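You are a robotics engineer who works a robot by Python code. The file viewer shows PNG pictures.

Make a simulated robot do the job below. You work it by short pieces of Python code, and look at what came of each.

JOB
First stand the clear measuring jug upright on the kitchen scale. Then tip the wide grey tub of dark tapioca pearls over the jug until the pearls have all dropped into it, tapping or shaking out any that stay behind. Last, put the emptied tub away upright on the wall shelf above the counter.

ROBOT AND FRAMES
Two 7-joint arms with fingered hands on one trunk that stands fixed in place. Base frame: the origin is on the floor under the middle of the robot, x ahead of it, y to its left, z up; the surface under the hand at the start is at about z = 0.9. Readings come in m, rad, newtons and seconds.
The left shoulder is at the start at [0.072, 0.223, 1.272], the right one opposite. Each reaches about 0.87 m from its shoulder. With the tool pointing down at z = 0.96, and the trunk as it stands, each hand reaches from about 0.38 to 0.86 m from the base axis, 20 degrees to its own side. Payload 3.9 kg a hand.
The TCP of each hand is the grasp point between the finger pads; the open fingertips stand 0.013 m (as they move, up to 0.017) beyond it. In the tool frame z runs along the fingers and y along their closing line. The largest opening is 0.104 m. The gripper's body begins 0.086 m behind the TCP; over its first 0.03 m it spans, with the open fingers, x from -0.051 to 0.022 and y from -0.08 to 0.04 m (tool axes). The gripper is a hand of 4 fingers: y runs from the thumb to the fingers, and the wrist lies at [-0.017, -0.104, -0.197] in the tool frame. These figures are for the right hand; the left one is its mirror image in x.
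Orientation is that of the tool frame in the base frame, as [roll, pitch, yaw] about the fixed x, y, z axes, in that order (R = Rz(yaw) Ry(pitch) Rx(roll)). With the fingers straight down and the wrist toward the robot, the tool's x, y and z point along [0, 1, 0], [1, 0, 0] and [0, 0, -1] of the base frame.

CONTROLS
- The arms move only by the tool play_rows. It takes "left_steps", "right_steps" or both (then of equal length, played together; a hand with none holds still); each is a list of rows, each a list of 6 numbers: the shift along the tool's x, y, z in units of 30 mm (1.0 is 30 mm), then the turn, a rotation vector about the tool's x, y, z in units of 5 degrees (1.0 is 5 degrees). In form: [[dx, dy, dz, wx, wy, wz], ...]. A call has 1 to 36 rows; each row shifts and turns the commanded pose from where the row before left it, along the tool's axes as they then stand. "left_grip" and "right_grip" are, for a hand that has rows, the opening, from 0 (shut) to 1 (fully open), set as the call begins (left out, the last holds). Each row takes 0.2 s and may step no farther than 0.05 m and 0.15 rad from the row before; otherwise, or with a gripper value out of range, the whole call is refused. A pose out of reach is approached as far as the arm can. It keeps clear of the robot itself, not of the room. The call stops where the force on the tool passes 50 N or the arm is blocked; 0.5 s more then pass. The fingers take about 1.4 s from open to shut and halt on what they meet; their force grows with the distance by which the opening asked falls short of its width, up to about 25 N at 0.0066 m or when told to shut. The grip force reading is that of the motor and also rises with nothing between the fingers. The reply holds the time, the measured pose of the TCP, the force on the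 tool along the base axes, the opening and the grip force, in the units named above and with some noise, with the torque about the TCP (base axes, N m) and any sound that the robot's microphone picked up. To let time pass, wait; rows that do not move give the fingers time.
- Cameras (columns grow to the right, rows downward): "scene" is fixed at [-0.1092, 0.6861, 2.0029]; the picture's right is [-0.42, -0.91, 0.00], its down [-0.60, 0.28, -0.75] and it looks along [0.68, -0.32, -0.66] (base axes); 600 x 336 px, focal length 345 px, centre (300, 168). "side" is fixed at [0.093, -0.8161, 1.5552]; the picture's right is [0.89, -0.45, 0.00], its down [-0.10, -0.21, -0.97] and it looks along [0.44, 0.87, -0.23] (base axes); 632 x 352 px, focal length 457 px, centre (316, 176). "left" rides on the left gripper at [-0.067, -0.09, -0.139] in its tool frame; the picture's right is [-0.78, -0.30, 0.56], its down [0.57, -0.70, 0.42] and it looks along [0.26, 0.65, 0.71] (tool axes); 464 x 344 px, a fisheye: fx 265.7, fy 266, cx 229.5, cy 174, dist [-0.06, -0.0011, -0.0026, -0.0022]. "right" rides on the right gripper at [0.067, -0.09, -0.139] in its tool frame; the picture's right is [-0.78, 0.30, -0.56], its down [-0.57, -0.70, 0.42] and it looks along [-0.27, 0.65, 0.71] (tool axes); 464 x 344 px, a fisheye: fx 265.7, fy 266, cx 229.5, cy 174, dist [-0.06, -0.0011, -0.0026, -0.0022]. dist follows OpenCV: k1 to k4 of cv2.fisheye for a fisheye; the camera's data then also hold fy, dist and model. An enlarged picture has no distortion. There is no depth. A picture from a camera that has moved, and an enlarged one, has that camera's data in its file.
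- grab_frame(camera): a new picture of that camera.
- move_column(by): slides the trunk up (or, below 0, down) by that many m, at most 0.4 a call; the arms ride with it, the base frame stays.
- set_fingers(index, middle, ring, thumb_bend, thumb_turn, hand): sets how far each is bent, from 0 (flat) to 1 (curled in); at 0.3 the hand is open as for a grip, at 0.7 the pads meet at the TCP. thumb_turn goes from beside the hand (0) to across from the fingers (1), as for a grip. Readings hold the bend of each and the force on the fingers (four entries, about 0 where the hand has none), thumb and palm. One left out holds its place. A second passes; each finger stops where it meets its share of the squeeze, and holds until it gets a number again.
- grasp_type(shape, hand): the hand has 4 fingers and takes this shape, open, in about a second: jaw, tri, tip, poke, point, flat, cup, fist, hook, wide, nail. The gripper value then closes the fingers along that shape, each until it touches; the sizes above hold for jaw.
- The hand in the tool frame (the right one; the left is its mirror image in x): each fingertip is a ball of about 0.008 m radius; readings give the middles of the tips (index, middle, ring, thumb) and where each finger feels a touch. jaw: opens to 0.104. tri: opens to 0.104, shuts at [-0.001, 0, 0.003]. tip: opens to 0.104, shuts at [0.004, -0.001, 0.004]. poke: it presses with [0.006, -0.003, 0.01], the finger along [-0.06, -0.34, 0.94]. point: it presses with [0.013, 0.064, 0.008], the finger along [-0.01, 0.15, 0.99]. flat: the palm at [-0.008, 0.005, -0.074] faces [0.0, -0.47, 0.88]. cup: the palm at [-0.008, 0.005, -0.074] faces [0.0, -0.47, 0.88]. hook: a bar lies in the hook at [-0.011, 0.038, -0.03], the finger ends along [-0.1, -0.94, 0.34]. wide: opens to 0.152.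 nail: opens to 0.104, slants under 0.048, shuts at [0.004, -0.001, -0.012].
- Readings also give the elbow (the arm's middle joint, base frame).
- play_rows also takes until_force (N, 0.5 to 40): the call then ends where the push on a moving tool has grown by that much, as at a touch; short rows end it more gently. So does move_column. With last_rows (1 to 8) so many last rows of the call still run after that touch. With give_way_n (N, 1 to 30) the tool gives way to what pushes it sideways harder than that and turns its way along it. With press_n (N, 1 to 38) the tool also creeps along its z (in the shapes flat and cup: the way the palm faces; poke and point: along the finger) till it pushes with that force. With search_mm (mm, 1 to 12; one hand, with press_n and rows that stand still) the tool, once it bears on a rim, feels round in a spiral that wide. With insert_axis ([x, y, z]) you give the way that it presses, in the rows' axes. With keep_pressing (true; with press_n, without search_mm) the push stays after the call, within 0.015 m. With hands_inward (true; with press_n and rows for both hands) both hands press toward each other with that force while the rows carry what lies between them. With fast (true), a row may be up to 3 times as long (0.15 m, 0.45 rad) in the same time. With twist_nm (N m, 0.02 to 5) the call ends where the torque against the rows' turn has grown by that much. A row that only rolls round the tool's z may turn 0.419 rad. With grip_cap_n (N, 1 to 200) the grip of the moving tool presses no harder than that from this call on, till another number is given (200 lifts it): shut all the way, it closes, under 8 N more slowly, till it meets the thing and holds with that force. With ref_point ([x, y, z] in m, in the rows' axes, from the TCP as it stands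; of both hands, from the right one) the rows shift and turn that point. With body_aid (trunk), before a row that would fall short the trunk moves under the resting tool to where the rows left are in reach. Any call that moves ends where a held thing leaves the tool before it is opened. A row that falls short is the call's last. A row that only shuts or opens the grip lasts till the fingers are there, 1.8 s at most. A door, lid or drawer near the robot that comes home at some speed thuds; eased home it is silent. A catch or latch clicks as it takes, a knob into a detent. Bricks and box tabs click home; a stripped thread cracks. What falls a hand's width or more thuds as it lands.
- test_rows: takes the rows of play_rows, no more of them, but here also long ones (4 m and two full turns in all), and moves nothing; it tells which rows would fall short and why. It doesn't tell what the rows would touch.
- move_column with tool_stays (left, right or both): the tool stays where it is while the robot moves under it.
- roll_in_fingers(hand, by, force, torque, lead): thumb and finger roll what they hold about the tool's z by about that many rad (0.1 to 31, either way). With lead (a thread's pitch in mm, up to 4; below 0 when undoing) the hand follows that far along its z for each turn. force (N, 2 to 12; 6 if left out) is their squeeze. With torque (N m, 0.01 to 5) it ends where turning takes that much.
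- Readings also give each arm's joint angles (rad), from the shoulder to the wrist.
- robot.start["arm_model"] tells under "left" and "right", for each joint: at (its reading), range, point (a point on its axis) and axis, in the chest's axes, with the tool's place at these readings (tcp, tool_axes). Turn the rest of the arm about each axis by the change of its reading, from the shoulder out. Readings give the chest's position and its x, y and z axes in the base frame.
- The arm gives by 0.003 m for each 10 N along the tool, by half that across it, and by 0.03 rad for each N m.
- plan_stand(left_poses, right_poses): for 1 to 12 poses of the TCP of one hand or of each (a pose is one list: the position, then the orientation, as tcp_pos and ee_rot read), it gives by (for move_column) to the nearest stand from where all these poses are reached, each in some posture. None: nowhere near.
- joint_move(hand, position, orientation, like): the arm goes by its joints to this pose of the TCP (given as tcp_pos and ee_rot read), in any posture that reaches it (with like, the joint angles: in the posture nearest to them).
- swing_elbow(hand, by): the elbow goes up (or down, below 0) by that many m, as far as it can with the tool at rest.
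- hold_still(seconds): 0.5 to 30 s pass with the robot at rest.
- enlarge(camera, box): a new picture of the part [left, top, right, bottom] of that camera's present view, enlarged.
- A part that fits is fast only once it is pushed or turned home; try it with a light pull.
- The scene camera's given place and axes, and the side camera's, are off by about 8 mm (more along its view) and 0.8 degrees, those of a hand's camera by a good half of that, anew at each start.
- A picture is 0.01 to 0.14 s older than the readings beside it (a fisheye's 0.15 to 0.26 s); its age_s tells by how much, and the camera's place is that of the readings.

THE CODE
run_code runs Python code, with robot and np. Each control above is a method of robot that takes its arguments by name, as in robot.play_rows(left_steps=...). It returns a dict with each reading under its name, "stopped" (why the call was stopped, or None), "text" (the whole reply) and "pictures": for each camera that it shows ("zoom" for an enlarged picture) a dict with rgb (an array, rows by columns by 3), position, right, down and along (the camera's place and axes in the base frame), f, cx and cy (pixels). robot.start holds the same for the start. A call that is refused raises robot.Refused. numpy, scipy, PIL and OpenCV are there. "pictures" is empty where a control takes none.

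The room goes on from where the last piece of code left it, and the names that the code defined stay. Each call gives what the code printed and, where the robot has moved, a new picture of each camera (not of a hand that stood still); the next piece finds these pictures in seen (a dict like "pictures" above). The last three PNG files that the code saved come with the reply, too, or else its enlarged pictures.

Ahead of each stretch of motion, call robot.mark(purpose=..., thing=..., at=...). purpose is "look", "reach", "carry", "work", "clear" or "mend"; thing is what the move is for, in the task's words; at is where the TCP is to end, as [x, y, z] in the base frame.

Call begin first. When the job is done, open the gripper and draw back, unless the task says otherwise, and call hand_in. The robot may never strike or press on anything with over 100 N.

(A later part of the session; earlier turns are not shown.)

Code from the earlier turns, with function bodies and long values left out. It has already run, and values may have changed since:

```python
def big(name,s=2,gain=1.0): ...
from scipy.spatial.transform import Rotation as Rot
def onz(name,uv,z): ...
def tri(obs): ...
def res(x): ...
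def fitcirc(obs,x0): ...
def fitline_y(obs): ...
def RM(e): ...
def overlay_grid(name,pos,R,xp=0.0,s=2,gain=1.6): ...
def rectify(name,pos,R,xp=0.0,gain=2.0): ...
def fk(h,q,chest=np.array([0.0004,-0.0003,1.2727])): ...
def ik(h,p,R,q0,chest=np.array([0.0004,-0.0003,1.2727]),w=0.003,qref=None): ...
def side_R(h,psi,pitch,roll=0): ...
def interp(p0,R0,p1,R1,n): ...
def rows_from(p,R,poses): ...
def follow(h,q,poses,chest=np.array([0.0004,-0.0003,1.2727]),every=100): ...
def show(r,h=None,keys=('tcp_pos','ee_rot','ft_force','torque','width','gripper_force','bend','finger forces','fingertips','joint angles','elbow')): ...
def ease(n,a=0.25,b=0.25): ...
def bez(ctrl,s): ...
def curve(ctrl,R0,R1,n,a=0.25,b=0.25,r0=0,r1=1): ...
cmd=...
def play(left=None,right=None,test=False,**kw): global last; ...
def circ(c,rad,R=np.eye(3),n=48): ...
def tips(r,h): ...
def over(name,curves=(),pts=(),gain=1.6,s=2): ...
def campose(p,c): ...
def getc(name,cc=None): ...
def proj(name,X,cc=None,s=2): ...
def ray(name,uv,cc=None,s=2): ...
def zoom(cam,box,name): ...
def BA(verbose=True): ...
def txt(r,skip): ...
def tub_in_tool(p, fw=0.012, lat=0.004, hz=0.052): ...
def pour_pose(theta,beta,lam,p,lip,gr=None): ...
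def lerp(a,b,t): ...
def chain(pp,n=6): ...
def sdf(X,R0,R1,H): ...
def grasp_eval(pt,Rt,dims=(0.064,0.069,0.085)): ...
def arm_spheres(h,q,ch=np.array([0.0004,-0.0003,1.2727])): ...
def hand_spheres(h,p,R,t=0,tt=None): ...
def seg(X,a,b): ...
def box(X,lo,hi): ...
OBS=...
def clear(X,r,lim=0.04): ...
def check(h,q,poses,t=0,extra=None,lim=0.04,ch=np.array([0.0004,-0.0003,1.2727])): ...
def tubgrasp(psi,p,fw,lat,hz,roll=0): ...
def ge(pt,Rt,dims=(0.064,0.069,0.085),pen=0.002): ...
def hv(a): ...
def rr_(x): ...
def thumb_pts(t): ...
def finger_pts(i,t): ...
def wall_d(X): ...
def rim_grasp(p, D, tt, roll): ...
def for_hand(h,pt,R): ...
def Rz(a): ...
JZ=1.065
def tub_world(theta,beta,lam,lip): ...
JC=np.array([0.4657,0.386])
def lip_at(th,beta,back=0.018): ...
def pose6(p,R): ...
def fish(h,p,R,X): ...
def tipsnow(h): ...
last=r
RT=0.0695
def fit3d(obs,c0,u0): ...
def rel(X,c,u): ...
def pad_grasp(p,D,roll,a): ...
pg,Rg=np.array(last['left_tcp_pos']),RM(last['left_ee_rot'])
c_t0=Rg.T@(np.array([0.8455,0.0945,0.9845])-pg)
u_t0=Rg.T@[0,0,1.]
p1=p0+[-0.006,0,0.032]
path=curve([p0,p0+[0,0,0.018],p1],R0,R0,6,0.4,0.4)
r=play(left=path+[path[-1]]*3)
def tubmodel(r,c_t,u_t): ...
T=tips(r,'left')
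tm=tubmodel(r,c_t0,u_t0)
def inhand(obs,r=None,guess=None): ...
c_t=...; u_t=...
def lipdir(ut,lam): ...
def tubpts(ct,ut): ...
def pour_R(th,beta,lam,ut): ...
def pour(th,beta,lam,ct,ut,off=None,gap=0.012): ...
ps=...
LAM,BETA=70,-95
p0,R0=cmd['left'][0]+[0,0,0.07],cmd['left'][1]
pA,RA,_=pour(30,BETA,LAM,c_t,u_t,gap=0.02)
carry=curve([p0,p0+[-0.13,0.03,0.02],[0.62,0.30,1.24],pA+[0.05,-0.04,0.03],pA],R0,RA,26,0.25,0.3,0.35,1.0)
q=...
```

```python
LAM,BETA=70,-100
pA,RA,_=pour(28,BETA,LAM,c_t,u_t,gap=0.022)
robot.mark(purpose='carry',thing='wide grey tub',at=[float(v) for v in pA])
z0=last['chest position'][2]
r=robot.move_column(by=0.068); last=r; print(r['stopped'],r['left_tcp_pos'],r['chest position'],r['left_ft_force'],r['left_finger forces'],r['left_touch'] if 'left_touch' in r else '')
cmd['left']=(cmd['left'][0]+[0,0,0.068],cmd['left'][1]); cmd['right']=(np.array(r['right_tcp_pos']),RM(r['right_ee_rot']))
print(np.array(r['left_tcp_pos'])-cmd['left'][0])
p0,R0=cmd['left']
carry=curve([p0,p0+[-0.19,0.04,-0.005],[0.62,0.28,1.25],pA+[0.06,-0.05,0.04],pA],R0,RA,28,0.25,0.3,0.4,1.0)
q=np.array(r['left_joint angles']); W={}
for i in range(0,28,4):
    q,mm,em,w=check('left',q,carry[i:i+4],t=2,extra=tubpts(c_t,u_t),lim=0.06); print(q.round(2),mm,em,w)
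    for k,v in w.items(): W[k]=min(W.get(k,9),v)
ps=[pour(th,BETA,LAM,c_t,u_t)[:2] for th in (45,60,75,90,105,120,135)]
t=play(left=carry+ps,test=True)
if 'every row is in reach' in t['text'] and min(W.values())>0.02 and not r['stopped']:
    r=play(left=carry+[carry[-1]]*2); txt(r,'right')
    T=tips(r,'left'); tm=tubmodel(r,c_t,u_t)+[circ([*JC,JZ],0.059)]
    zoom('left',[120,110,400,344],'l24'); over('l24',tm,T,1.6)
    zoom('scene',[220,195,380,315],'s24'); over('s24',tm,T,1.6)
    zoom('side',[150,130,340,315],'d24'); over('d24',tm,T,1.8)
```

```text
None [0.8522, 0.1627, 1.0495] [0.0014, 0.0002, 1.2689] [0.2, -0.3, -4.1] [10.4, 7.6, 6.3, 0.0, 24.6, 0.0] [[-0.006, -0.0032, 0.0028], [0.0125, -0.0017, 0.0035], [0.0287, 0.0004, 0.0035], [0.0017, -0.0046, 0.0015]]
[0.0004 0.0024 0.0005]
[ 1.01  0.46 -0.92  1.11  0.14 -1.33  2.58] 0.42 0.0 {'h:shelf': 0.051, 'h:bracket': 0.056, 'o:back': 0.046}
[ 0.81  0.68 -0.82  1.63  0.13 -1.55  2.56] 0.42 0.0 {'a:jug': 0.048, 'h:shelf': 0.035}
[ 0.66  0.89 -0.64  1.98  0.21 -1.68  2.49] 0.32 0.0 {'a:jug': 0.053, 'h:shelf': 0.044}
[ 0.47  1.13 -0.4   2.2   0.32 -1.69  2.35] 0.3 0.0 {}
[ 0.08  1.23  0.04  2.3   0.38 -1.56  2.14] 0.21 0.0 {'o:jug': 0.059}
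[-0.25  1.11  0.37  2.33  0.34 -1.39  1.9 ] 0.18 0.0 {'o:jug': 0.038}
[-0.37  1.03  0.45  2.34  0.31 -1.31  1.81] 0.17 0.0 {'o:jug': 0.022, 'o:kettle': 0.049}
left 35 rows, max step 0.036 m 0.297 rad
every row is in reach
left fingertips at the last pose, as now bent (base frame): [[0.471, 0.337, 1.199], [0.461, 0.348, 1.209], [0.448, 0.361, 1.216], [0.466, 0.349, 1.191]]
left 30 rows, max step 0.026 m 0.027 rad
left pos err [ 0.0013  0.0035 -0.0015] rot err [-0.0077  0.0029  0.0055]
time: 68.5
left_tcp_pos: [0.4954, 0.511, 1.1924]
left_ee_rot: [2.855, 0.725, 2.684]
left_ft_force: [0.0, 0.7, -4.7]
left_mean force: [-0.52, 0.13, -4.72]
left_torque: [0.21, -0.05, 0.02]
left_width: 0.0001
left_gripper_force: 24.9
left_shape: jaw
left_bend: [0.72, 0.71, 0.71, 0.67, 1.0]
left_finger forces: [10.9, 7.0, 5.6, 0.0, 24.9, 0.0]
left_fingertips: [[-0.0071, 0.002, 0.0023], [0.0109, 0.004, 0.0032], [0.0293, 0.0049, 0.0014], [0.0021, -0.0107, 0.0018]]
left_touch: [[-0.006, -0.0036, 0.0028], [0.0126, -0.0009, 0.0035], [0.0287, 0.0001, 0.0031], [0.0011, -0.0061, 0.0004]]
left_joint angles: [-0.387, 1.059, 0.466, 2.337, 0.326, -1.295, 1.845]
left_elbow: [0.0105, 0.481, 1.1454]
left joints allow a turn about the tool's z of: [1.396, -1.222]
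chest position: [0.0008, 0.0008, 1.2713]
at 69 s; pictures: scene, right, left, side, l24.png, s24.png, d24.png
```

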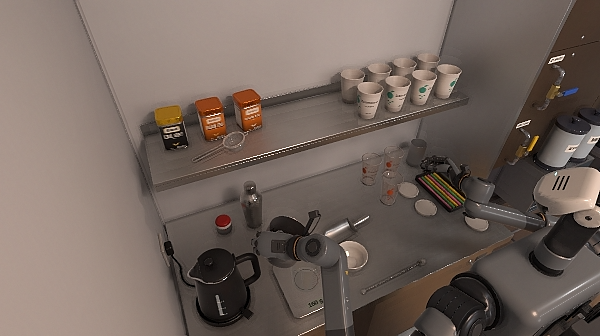

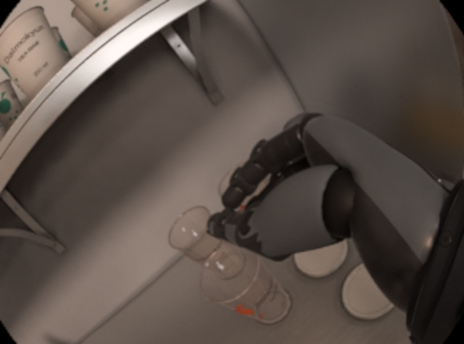

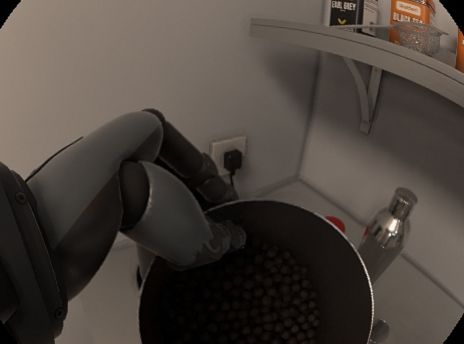

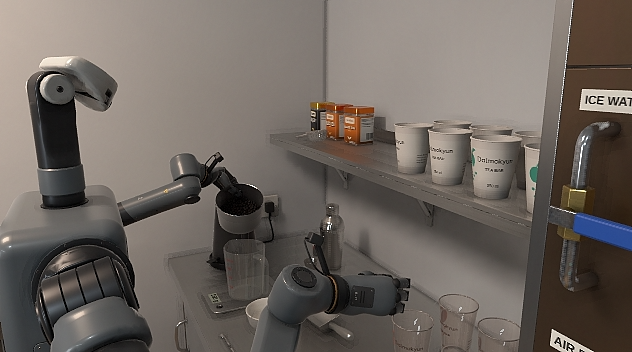

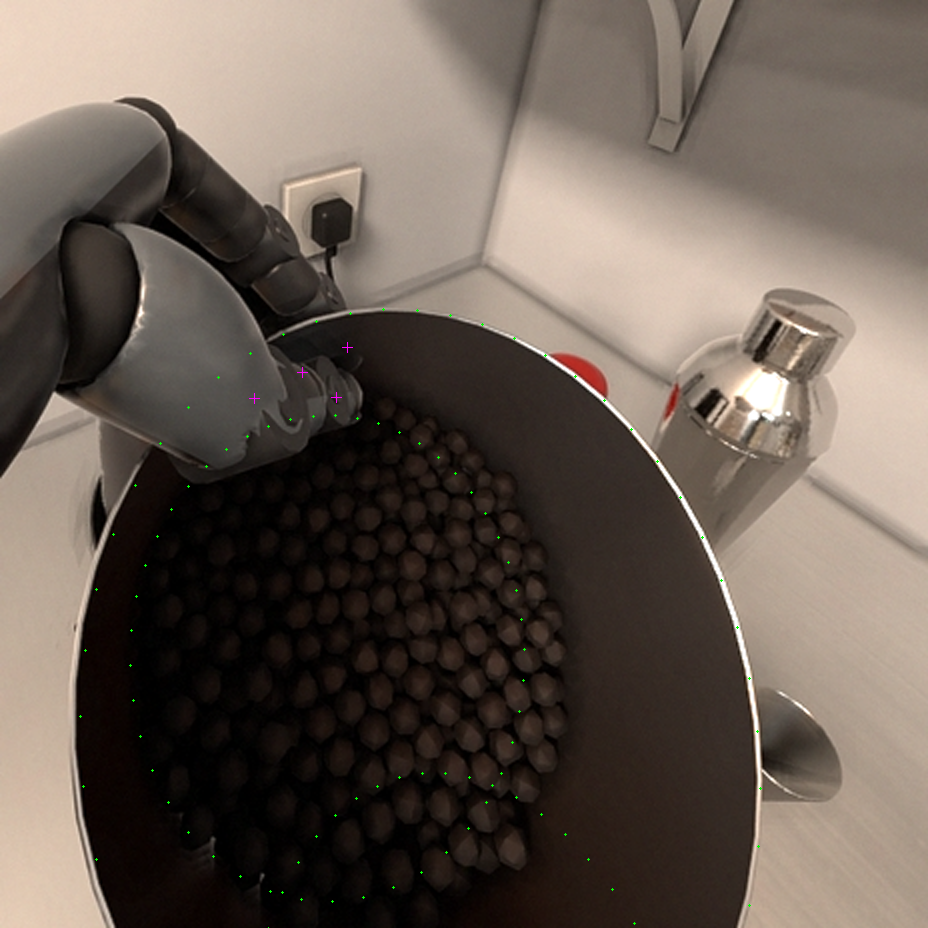

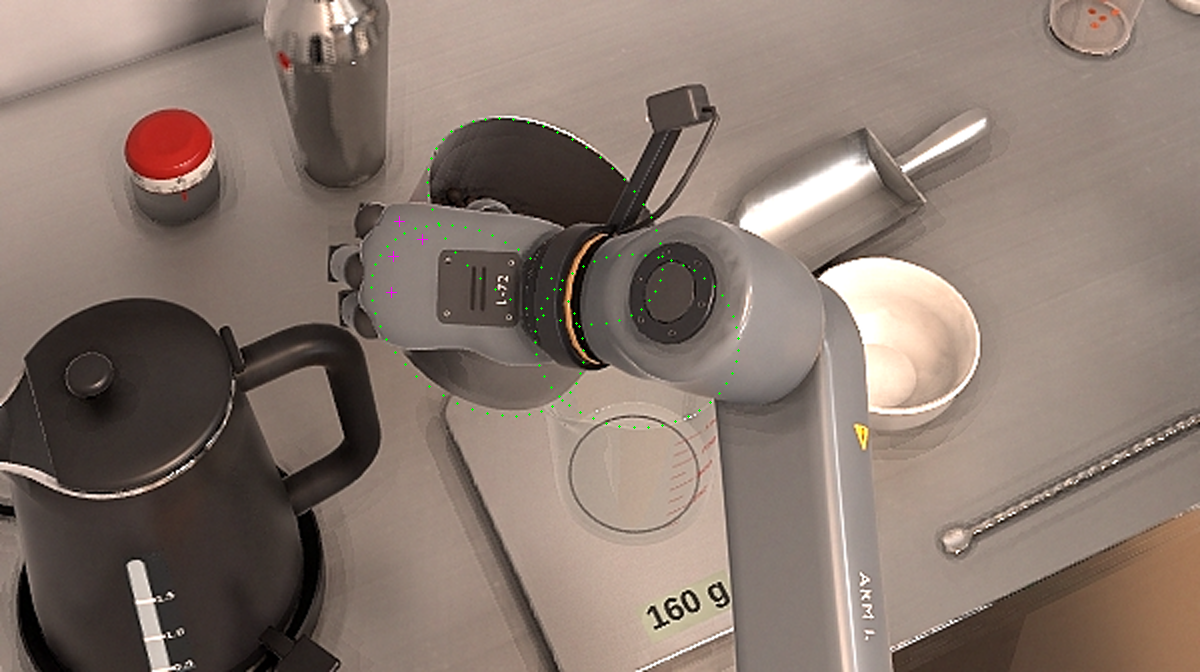

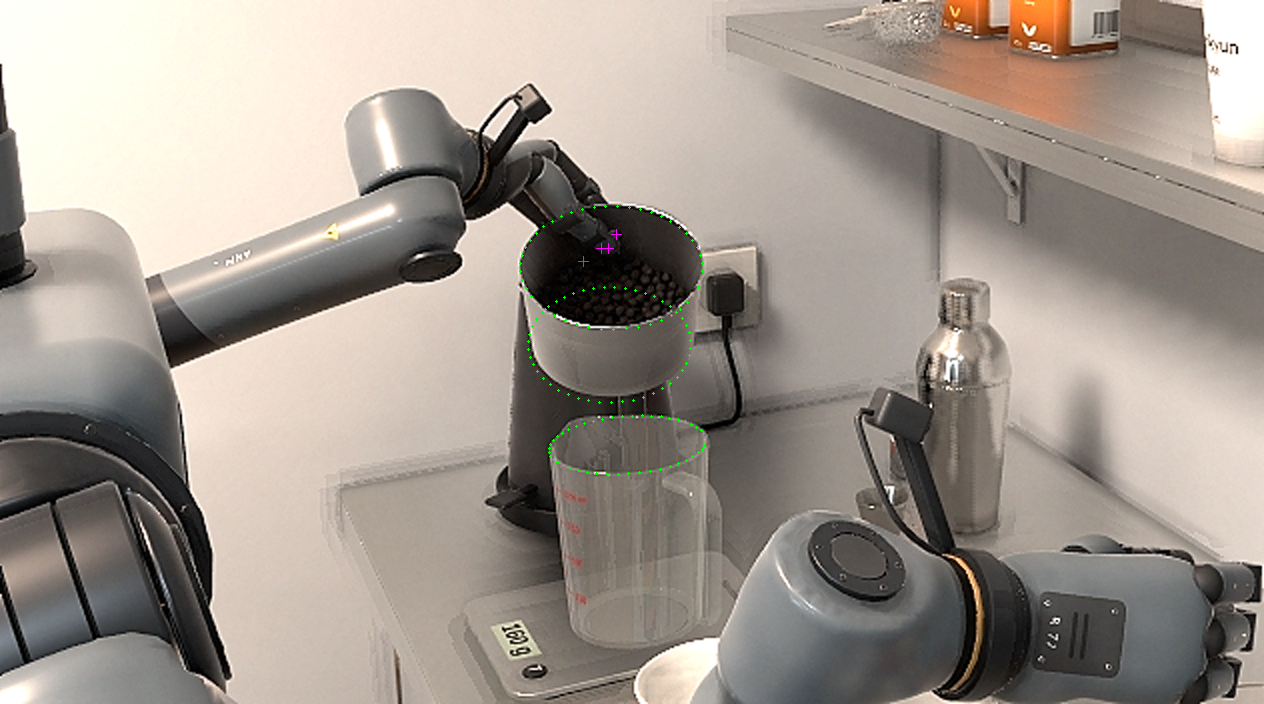

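```python
def pour_path(th0,th1,n,gap=0.012,a=0.2,b=0.25,off=None):
    err=np.array(last['left_tcp_pos'])-cmd['left'][0]
    ths=th0+(th1-th0)*ease(n,a,b)
    raw=[pour(t,BETA,LAM,c_t,u_t,gap=gap,off=off) for t in ths]
    ps,Rs_,_=pour(th0,BETA,LAM,c_t,u_t,gap=gap,off=off)
    dp=cmd['left'][0]+err-ps; dR=Rot.from_matrix(cmd['left'][1]@Rs_.T).as_rotvec(); out=[]
    for (p,R,_),t in zip(raw,ths):
        f=1-np.clip((t-th0)/(th1-th0)/0.7,0,1)
        out.append((p+dp*f-err,Rot.from_rotvec(dR*f).as_matrix()@R))
    return out
def look(k,gl=1.6):
    T=tips(last,'left'); tm=tubmodel(last,c_t,u_t)[:1]+[circ([*JC,JZ],0.059)]
    zoom('left',[120,110,400,344],'l%d'%k); over('l%d'%k,tm,[],gl)
    zoom('scene',[240,205,380,320],'s%d'%k); over('s%d'%k,tm,[],1.6)
    zoom('side',[185,175,305,315],'d%d'%k); over('d%d'%k,tm,[],2.0)
path=pour_path(28,52,16)
print(check('left',np.array(last['left_joint angles']),path,t=2,extra=tubpts(c_t,u_t),lim=0.05))
robot.mark(purpose='work',thing='wide grey tub',at=[float(v) for v in pour(125,BETA,LAM,c_t,u_t)[0]])
r=play(left=path+[path[-1]]*2); txt(r,'right'); look(25)
```

```text
(array([-0.4788,  1.0636,  0.3035,  2.337 , -0.225 , -1.169 ,  1.8925]), np.float64(0.17), np.float64(0.0), {'o:jug': 0.01, 'o:kettle': 0.049})
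left 18 rows, max step 0.003 m 0.031 rad
left pos err [ 0.0023  0.0033 -0.0002] rot err [-0.0059 -0.0019  0.0035]
time: 72.7
left_tcp_pos: [0.4951, 0.5079, 1.2002]
left_ee_rot: [2.376, 0.548, 2.393]
left_ft_force: [-0.2, -0.3, -5.2]
left_mean force: [-0.17, 0.05, -4.67]
left_torque: [0.12, -0.03, 0.0]
left_width: 0.0001
left_gripper_force: 25.0
left_shape: jaw
left_bend: [0.72, 0.71, 0.71, 0.67, 1.0]
left_finger forces: [11.0, 6.4, 4.6, 0.0, 25.0, 0.0]
left_fingertips: [[-0.0071, 0.002, 0.0023], [0.0109, 0.004, 0.0032], [0.0296, 0.0037, 0.0016], [0.0021, -0.0107, 0.0018]]
left_touch: [[-0.0055, -0.0034, 0.0027], [0.012, -0.0015, 0.004], [0.0282, -0.0008, 0.0018], [0.0, -0.0065, 0.0008]]
left_joint angles: [-0.476, 1.072, 0.311, 2.334, -0.213, -1.171, 1.897]
left_elbow: [-0.0048, 0.4771, 1.1523]
left joints allow a turn about the tool's z of: [6.283, -1.047]
chest position: [0.0002, 0.0004, 1.2705]
at 73 s; pictures: scene, left, side, l25.png, s25.png, d25.png
```

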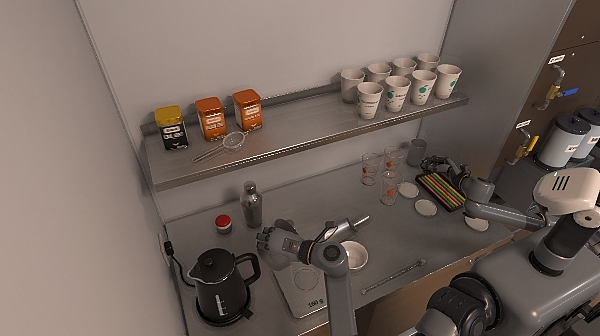

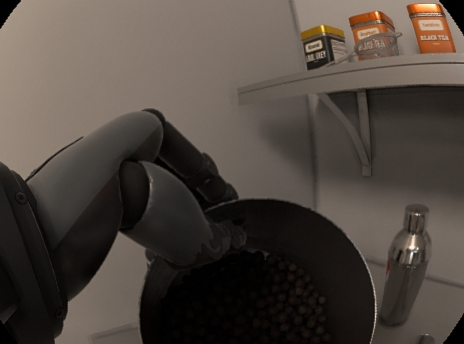

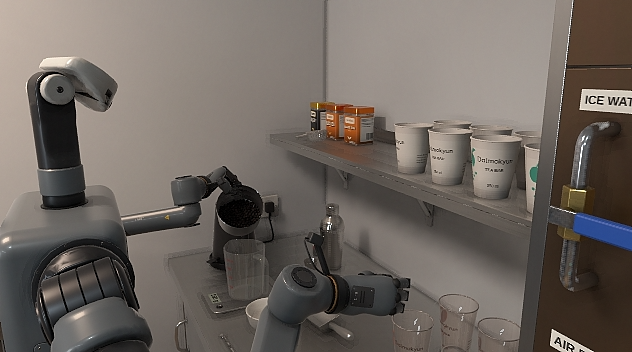

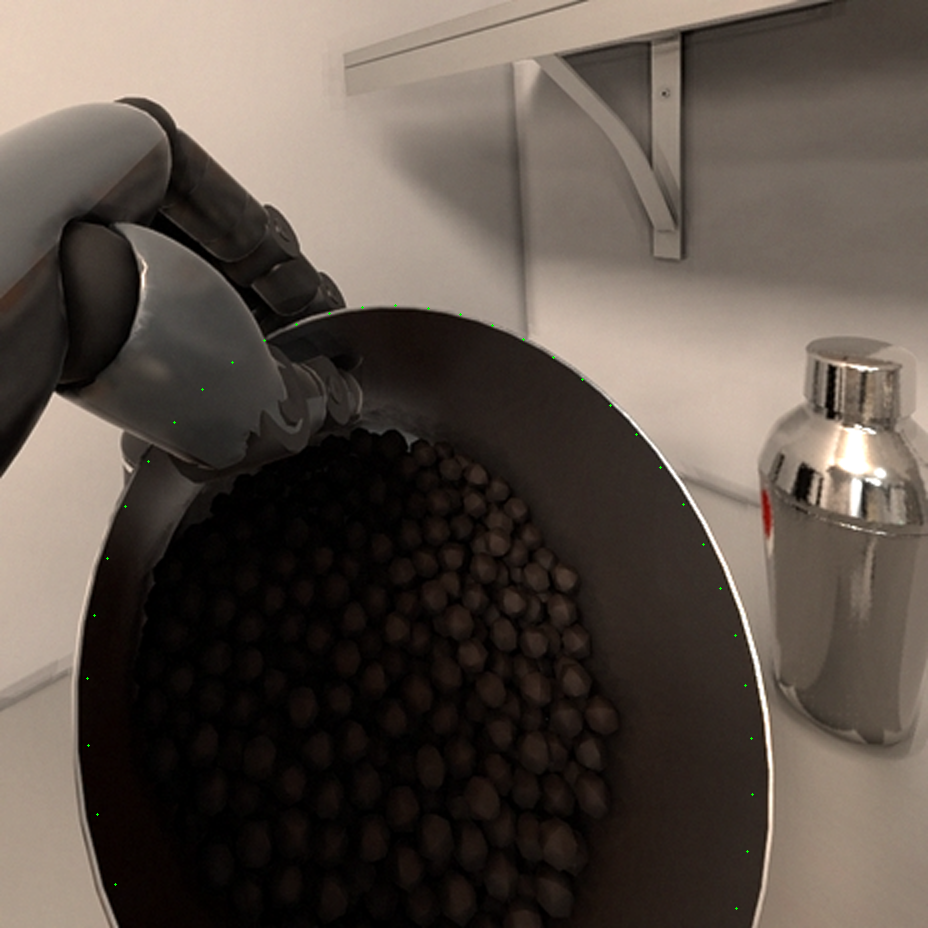

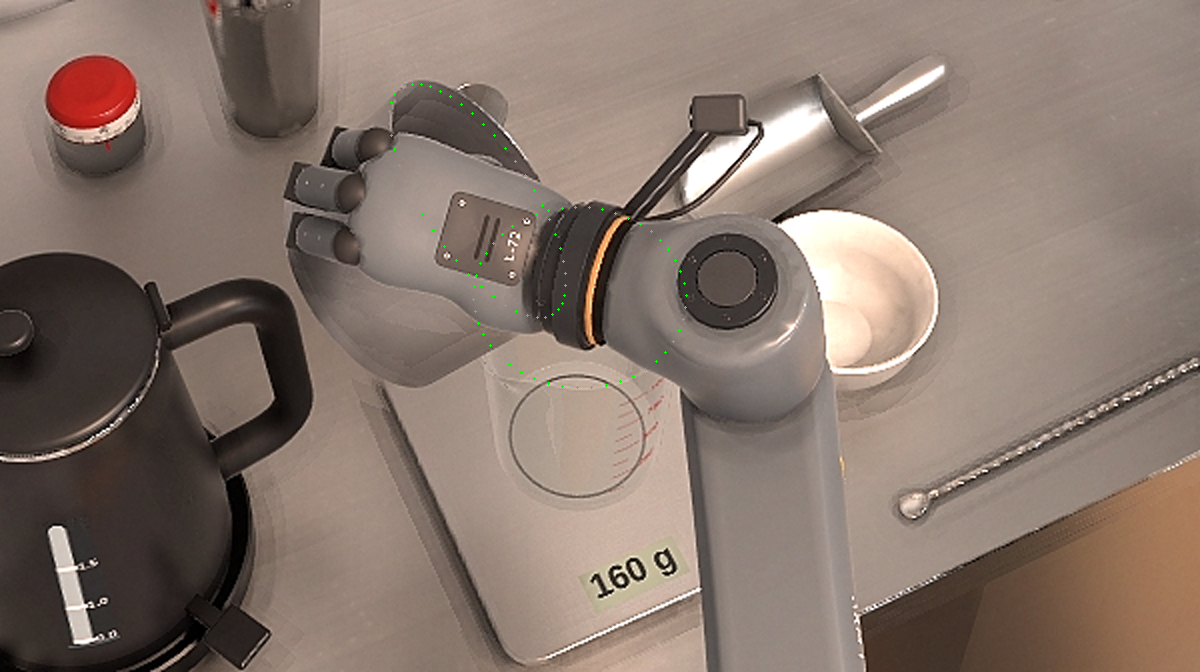

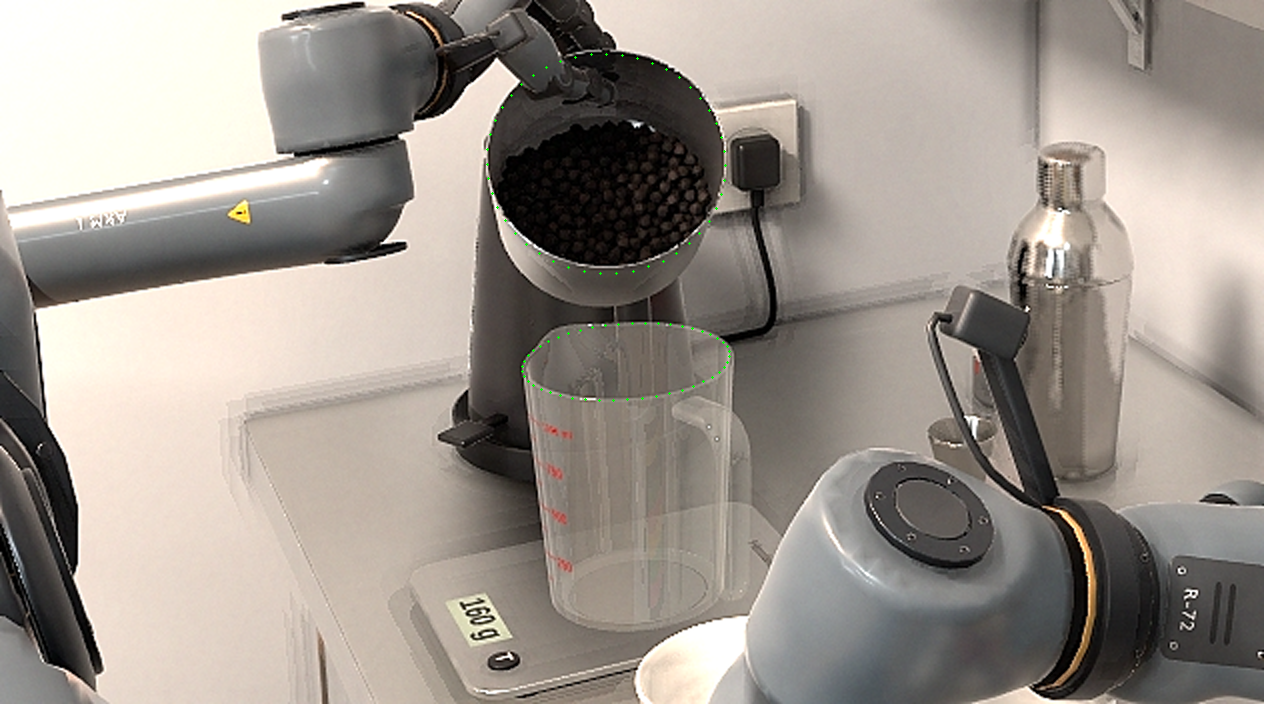

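```python
c_t,u_t=inhand({'l25':[(400,307),(270,340),(135,465),(76,720),(772,790),(590,380),(710,535),(98,560),(112,905),(758,910)],'s25':[(390,105),(425,80),(490,112),(530,165)],'d25':[(488,160),(726,165),(612,49),(608,267),(540,246),(690,235),(690,80),(510,92)]})
def state():
    p,R=np.array(last['left_tcp_pos']),RM(last['left_ee_rot']); c=p+R@c_t; u=R@u_t
    L=np.array([0,0,-1.])+u[2]*u; L/=np.linalg.norm(L); lip=c+RT*L; d=lip[:2]-JC
    th=np.degrees(np.arccos(u[2])); print('theta %.1f heading %.1f lip: along %.4f across %.4f above %.4f gap %.4f'%(th,np.degrees(np.arctan2(u[1],u[0])),d@hv(BETA)[:2],d@hv(BETA+90)[:2],lip[2]-JZ,OBS['jug'](tubpts(c_t,u_t)@R.T+p).min())); return th
th=state()
path=pour_path(th,72,16,gap=0.010)
w=check('left',np.array(last['left_joint angles']),path,t=2,extra=tubpts(c_t,u_t),lim=0.05); print(w)
if 48<th<55 and min(w[3].values())>0.005:
    r=play(left=path+[path[-1]]*2); txt(r,'right'); look(26); state()
```

```text
c [0.4758 0.4389 1.1721] u [-0.1449 -0.7368  0.6604] tilt 48.7 err 0.0022 | in tool [-0.0134 -0.0744 -0.0145] [-0.6815 -0.2124 -0.7004] turned from grasp 7.2
[[-0.0323, 0.0039], [-0.0456, 0.0036], [-0.0572, 0.0041], [-0.0355, -0.01]]
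theta 48.7 heading -101.1 lip: along -0.0080 across -0.0001 above 0.0549 gap 0.0114
(array([-0.5037,  1.1419,  0.1324,  2.2992, -0.6888, -1.1922,  1.9385]), np.float64(0.19), np.float64(0.0), {'o:jug': 0.01})
left 18 rows, max step 0.004 m 0.031 rad
left pos err [-0.0005  0.0005  0.0003] rot err [-0.0033  0.0025 -0.0023]
time: 77.0
left_tcp_pos: [0.4906, 0.4751, 1.207]
left_ee_rot: [2.058, 0.263, 2.252]
left_ft_force: [0.5, -0.8, -4.4]
left_mean force: [0.14, 0.28, -4.05]
left_torque: [0.02, -0.05, 0.0]
left_width: 0.0001
left_gripper_force: 25.4
left_shape: jaw
left_bend: [0.72, 0.71, 0.71, 0.67, 1.0]
left_finger forces: [12.7, 5.8, 2.4, 0.1, 24.6, 0.1]
left_fingertips: [[-0.0069, 0.0014, 0.0027], [0.0111, 0.0032, 0.0043], [0.0305, 0.0019, 0.0012], [0.0018, -0.011, 0.0021]]
left_touch: [[-0.0066, -0.003, 0.0027], [0.011, -0.0017, 0.0044], [0.0273, -0.0039, 0.0039], [0.0008, -0.0062, 0.0017]]
left_joint angles: [-0.51, 1.138, 0.145, 2.311, -0.681, -1.19, 1.927]
left_elbow: [-0.0108, 0.4866, 1.1658]
left joints allow a turn about the tool's z of: [5.585, -6.283]
chest position: [0.0001, 0.0004, 1.2701]
theta 71.8 heading -100.1 lip: along -0.0159 across -0.0009 above 0.0226 gap 0.0106
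at 78 s; pictures: scene, left, side, l26.png, s26.png, d26.png
```

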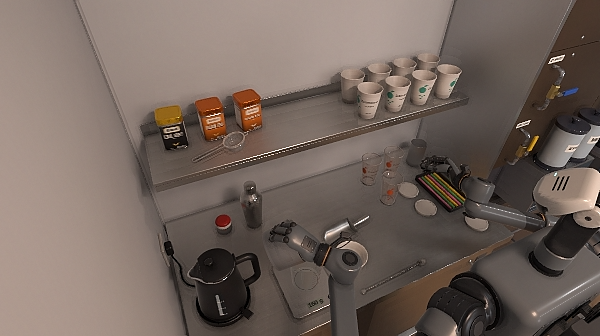

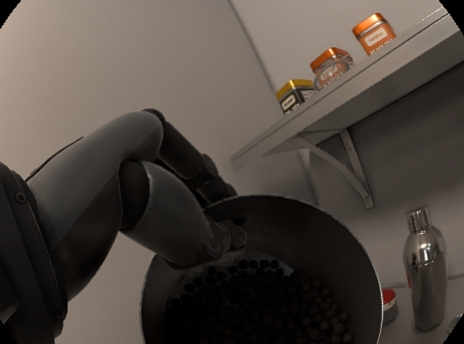

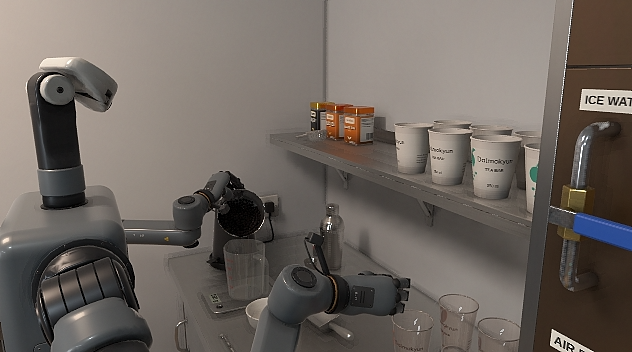

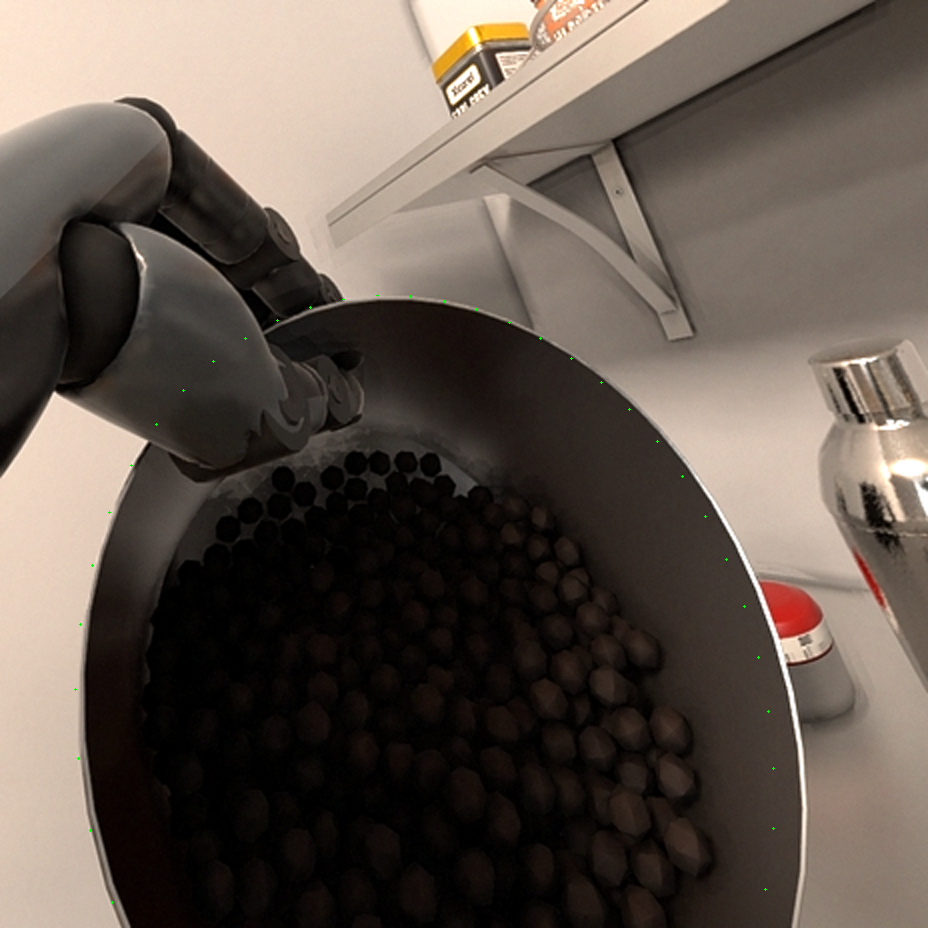

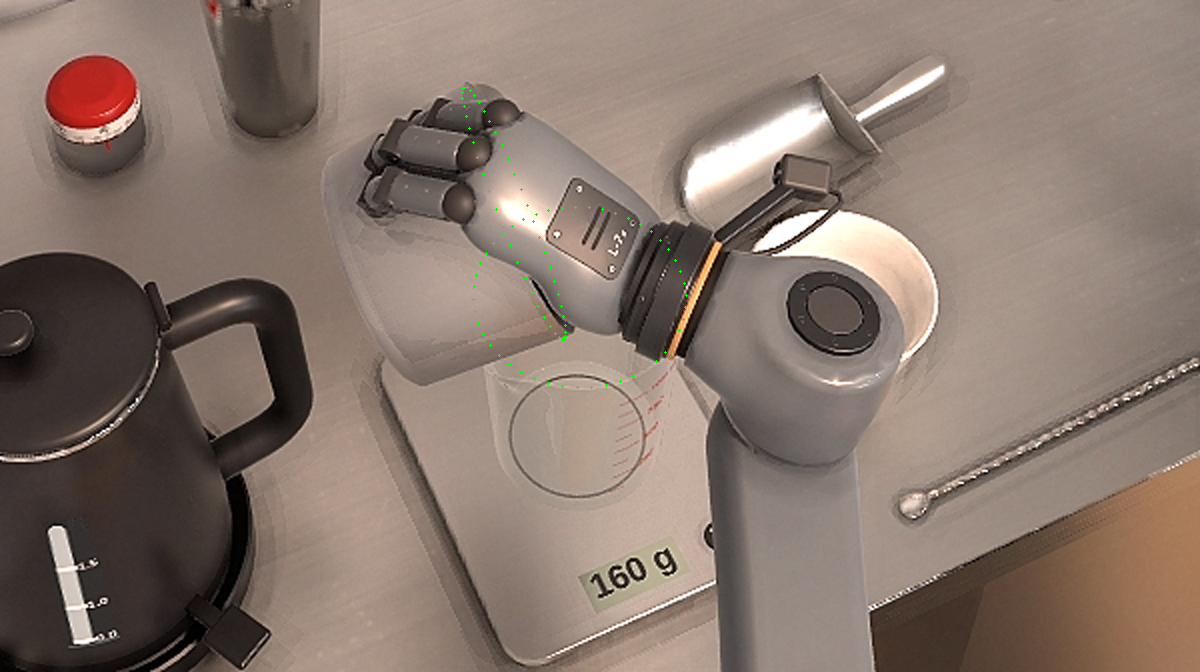

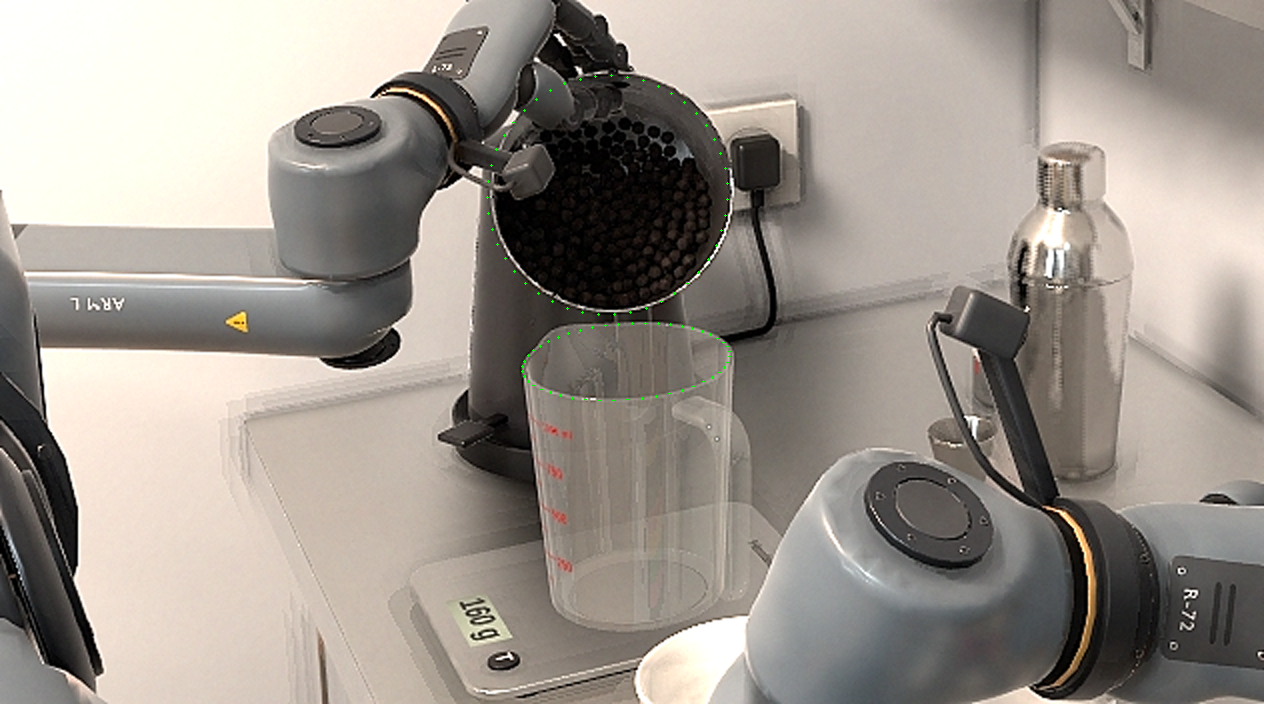

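```python
c_t,u_t=inhand({'l26':[(400,299),(270,326),(135,468),(86,700),(805,820),(600,372),(740,545),(103,560),(120,905),(797,910)],'s26':[(573,328),(535,284)],'d26':[(494,205),(733,195),(620,71),(614,311),(540,286),(700,275),(700,105),(520,115)]})
th=state()
path=pour_path(th,82,16,gap=0.009)
w=check('left',np.array(last['left_joint angles']),path,t=2,extra=tubpts(c_t,u_t),lim=0.05); print(w)
if 62<th<74 and min(w[3].values())>0.005:
    r=play(left=path+[path[-1]]*2); txt(r,'right'); look(27,2.0); state()
```

```text
c [0.4739 0.4206 1.1565] u [-0.1327 -0.9068  0.4001] tilt 66.4 err 0.0021 | in tool [-0.0176 -0.0725 -0.0151] [-0.7035 -0.1168 -0.701 ] turned from grasp 2.5
[[-0.0286, 0.0034], [-0.0426, 0.0045], [-0.054, 0.0058], [-0.0329, -0.0095]]
theta 66.4 heading -98.3 lip: along -0.0077 across 0.0029 above 0.0278 gap 0.0083
(array([-0.5423,  1.2221,  0.0806,  2.273 , -0.9012, -1.1689,  1.9025]), np.float64(0.22), np.float64(0.0), {'o:jug': 0.007})
left 18 rows, max step 0.002 m 0.023 rad
left pos err [-0.0011 -0.0013 -0.0002] rot err [-0.0012  0.0019 -0.005 ]
time: 81.5
left_tcp_pos: [0.491, 0.4481, 1.2082]
left_ee_rot: [1.919, 0.016, 2.175]
left_ft_force: [-0.2, 1.2, -4.0]
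left_mean force: [-0.06, -0.14, -4.47]
left_torque: [-0.03, -0.06, 0.0]
left_width: 0.0001
left_gripper_force: 25.2
left_shape: jaw
left_bend: [0.72, 0.71, 0.71, 0.67, 1.0]
left_finger forces: [13.9, 5.4, 1.5, 0.0, 24.9, 0.0]
left_fingertips: [[-0.0069, 0.0014, 0.0027], [0.0114, 0.0037, 0.0029], [0.029, 0.0025, 0.0013], [0.002, -0.0115, 0.0018]]
left_touch: [[-0.0073, -0.0036, 0.0029], [0.0117, -0.003, 0.0039], [0.027, -0.0041, 0.0039], [0.0024, -0.0071, 0.0023]]
left_joint angles: [-0.555, 1.21, 0.099, 2.286, -0.901, -1.155, 1.892]
left_elbow: [-0.0078, 0.4902, 1.1844]
left joints allow a turn about the tool's z of: [1.222, -3.316]
chest position: [0.0001, 0.0003, 1.2701]
theta 81.9 heading -100.3 lip: along -0.0152 across -0.0006 above 0.0117 gap 0.0082
at 83 s; pictures: scene, left, side, l27.png, s27.png, d27.png
```

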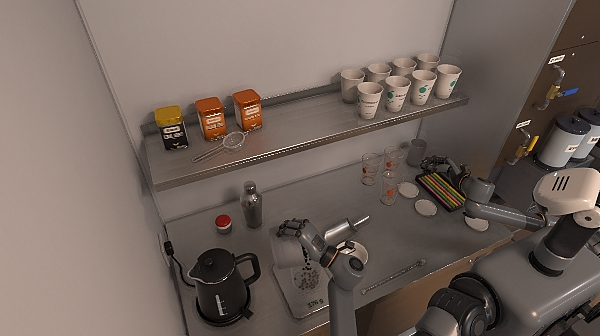

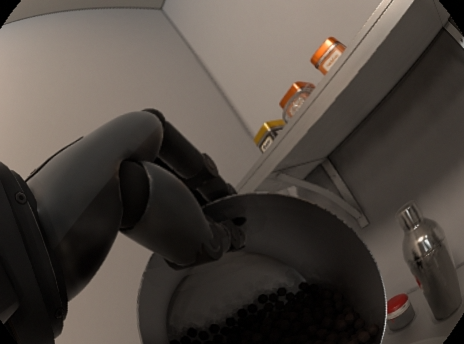

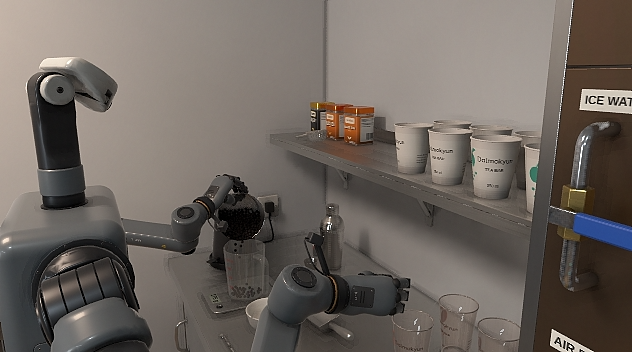

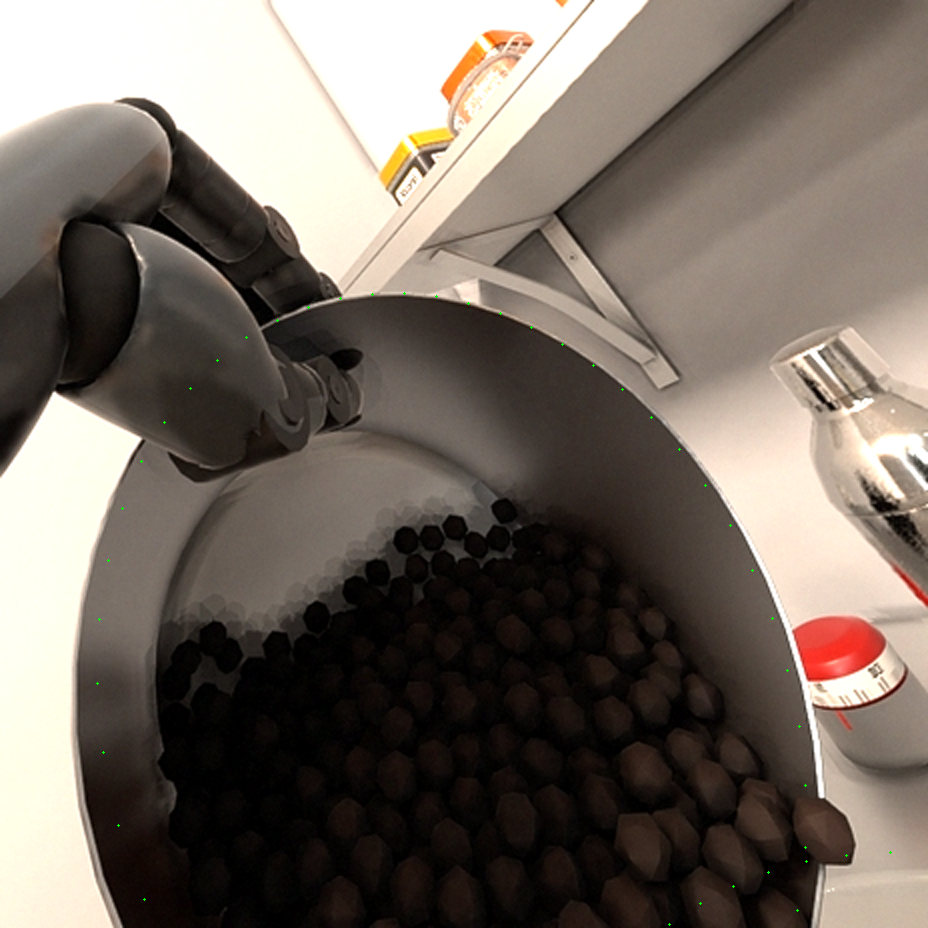

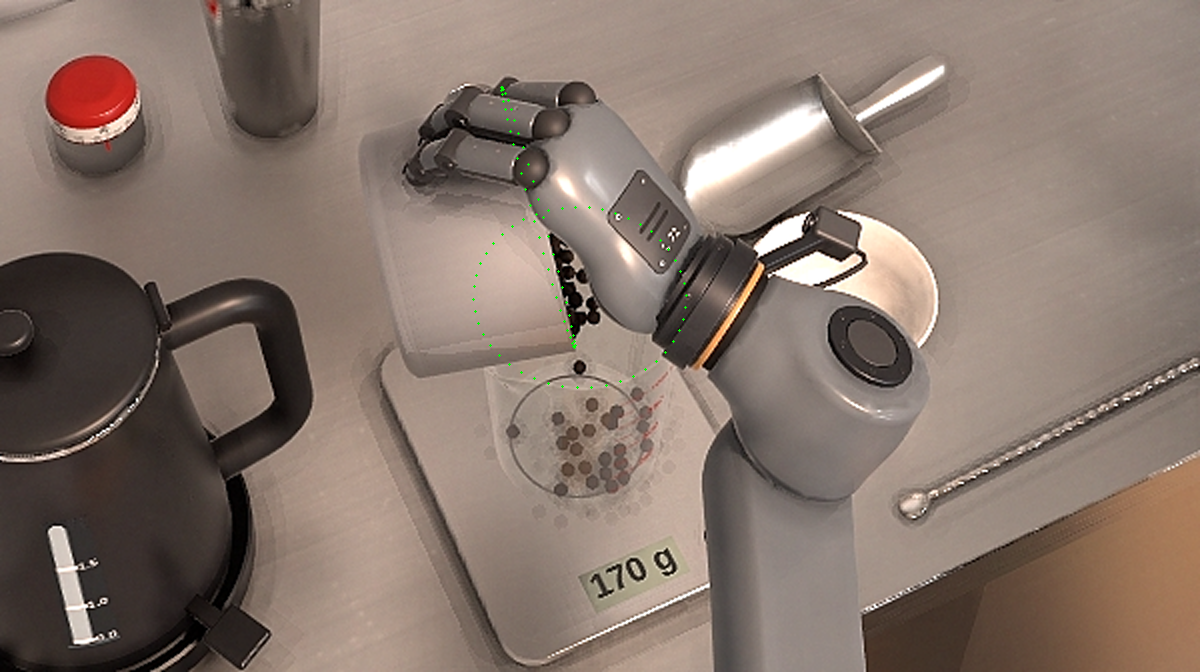

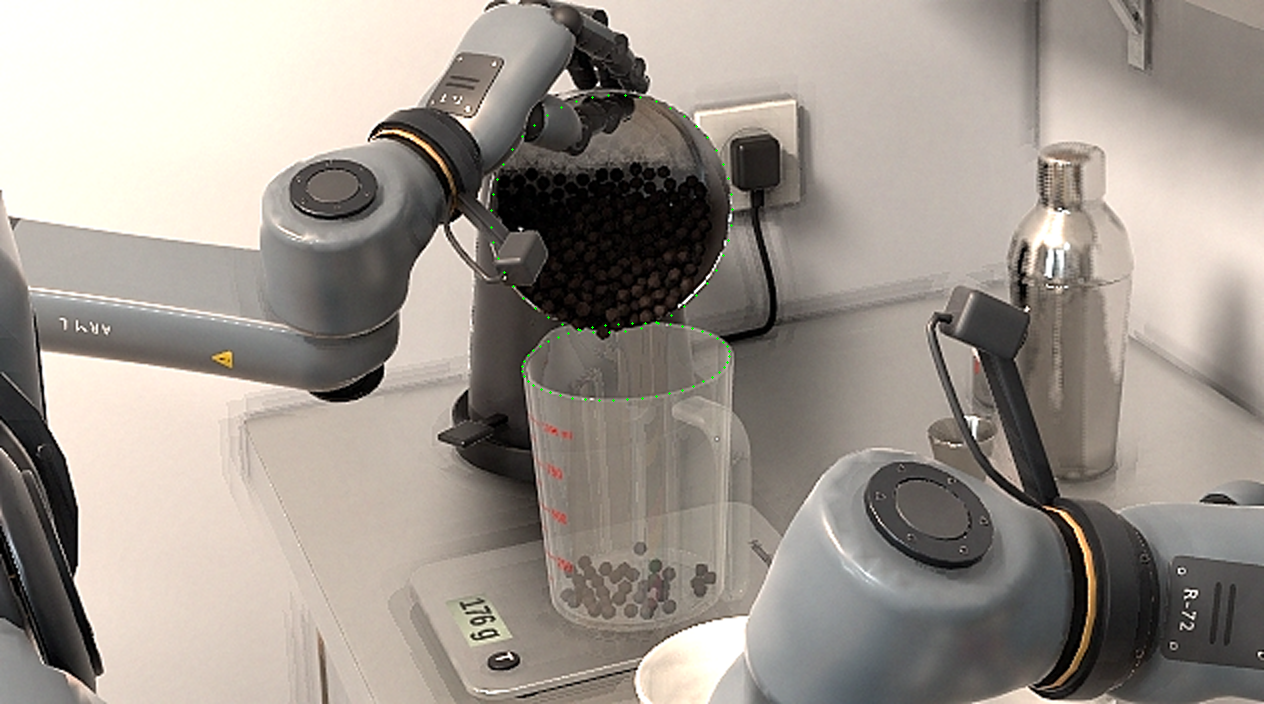

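```python
c_t,u_t=inhand({'l27':[(400,293),(270,322),(135,455),(75,700),(820,770),(600,365),(745,540),(97,560),(115,905),(820,900)],'s27':[(577,349),(551,240)],'d27':[(492,200),(731,205),(620,90),(700,123),(712,275),(670,314),(525,301)]})
th=state()
path=pour_path(th,th+8,22,gap=0.008,a=0.5,b=0.15,off=-0.014)
w=check('left',np.array(last['left_joint angles']),path,t=2,extra=tubpts(c_t,u_t),lim=0.05); print(w)
if 75<th<85 and min(w[3].values())>0.005:
    r=play(left=path+[path[-1]]*2); txt(r,'right'); look(28,2.0); state()
```

```text
c [0.4677 0.4099 1.1478] u [-0.208  -0.9572  0.2011] tilt 78.4 err 0.0026 | in tool [-0.0172 -0.071  -0.0177] [-0.6727 -0.0651 -0.737 ] turned from grasp 5.4
[[-0.0267, 0.0031], [-0.0393, 0.0054], [-0.0499, 0.007], [-0.0312, -0.0101]]
theta 78.4 heading -102.3 lip: along -0.0099 across -0.0027 above 0.0147 gap 0.0080
(array([-0.4783,  1.2602, -0.0161,  2.2596, -0.9749, -1.2341,  1.8048]), np.float64(0.24), np.float64(0.0), {'o:jug': 0.008})
left 24 rows, max step 0.001 m 0.010 rad
left pos err [-0.0025  0.0009 -0.0009] rot err [ 0.004   0.0061 -0.0034]
time: 90.0
left_tcp_pos: [0.4912, 0.436, 1.2064]
left_ee_rot: [1.856, -0.125, 2.207]
left_ft_force: [-0.1, -0.2, -3.8]
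left_mean force: [0.34, 0.24, -4.08]
left_torque: [-0.09, -0.07, 0.02]
left_width: 0.0001
left_gripper_force: 24.4
left_shape: jaw
left_bend: [0.72, 0.71, 0.71, 0.67, 1.0]
left_finger forces: [15.0, 4.7, 0.8, 0.0, 24.5, 0.0]
left_fingertips: [[-0.0069, 0.0014, 0.0027], [0.0114, 0.0037, 0.0029], [0.0292, 0.0006, 0.0022], [0.002, -0.0115, 0.0018]]
left_touch: [[-0.0066, -0.0031, 0.0035], [0.011, -0.0027, 0.004], [0.0271, -0.0036, 0.0043], [0.0018, -0.006, 0.0014]]
left_joint angles: [-0.504, 1.276, 0.005, 2.274, -0.963, -1.236, 1.806]
left_elbow: [0.0075, 0.4957, 1.1972]
left joints allow a turn about the tool's z of: [1.222, -3.316]
chest position: [0.0001, -0.0002, 1.2695]
theta 86.6 heading -100.2 lip: along -0.0164 across -0.0024 above 0.0072 gap 0.0072
at 90 s; pictures: scene, left, side, l28.png, s28.png, d28.png
```

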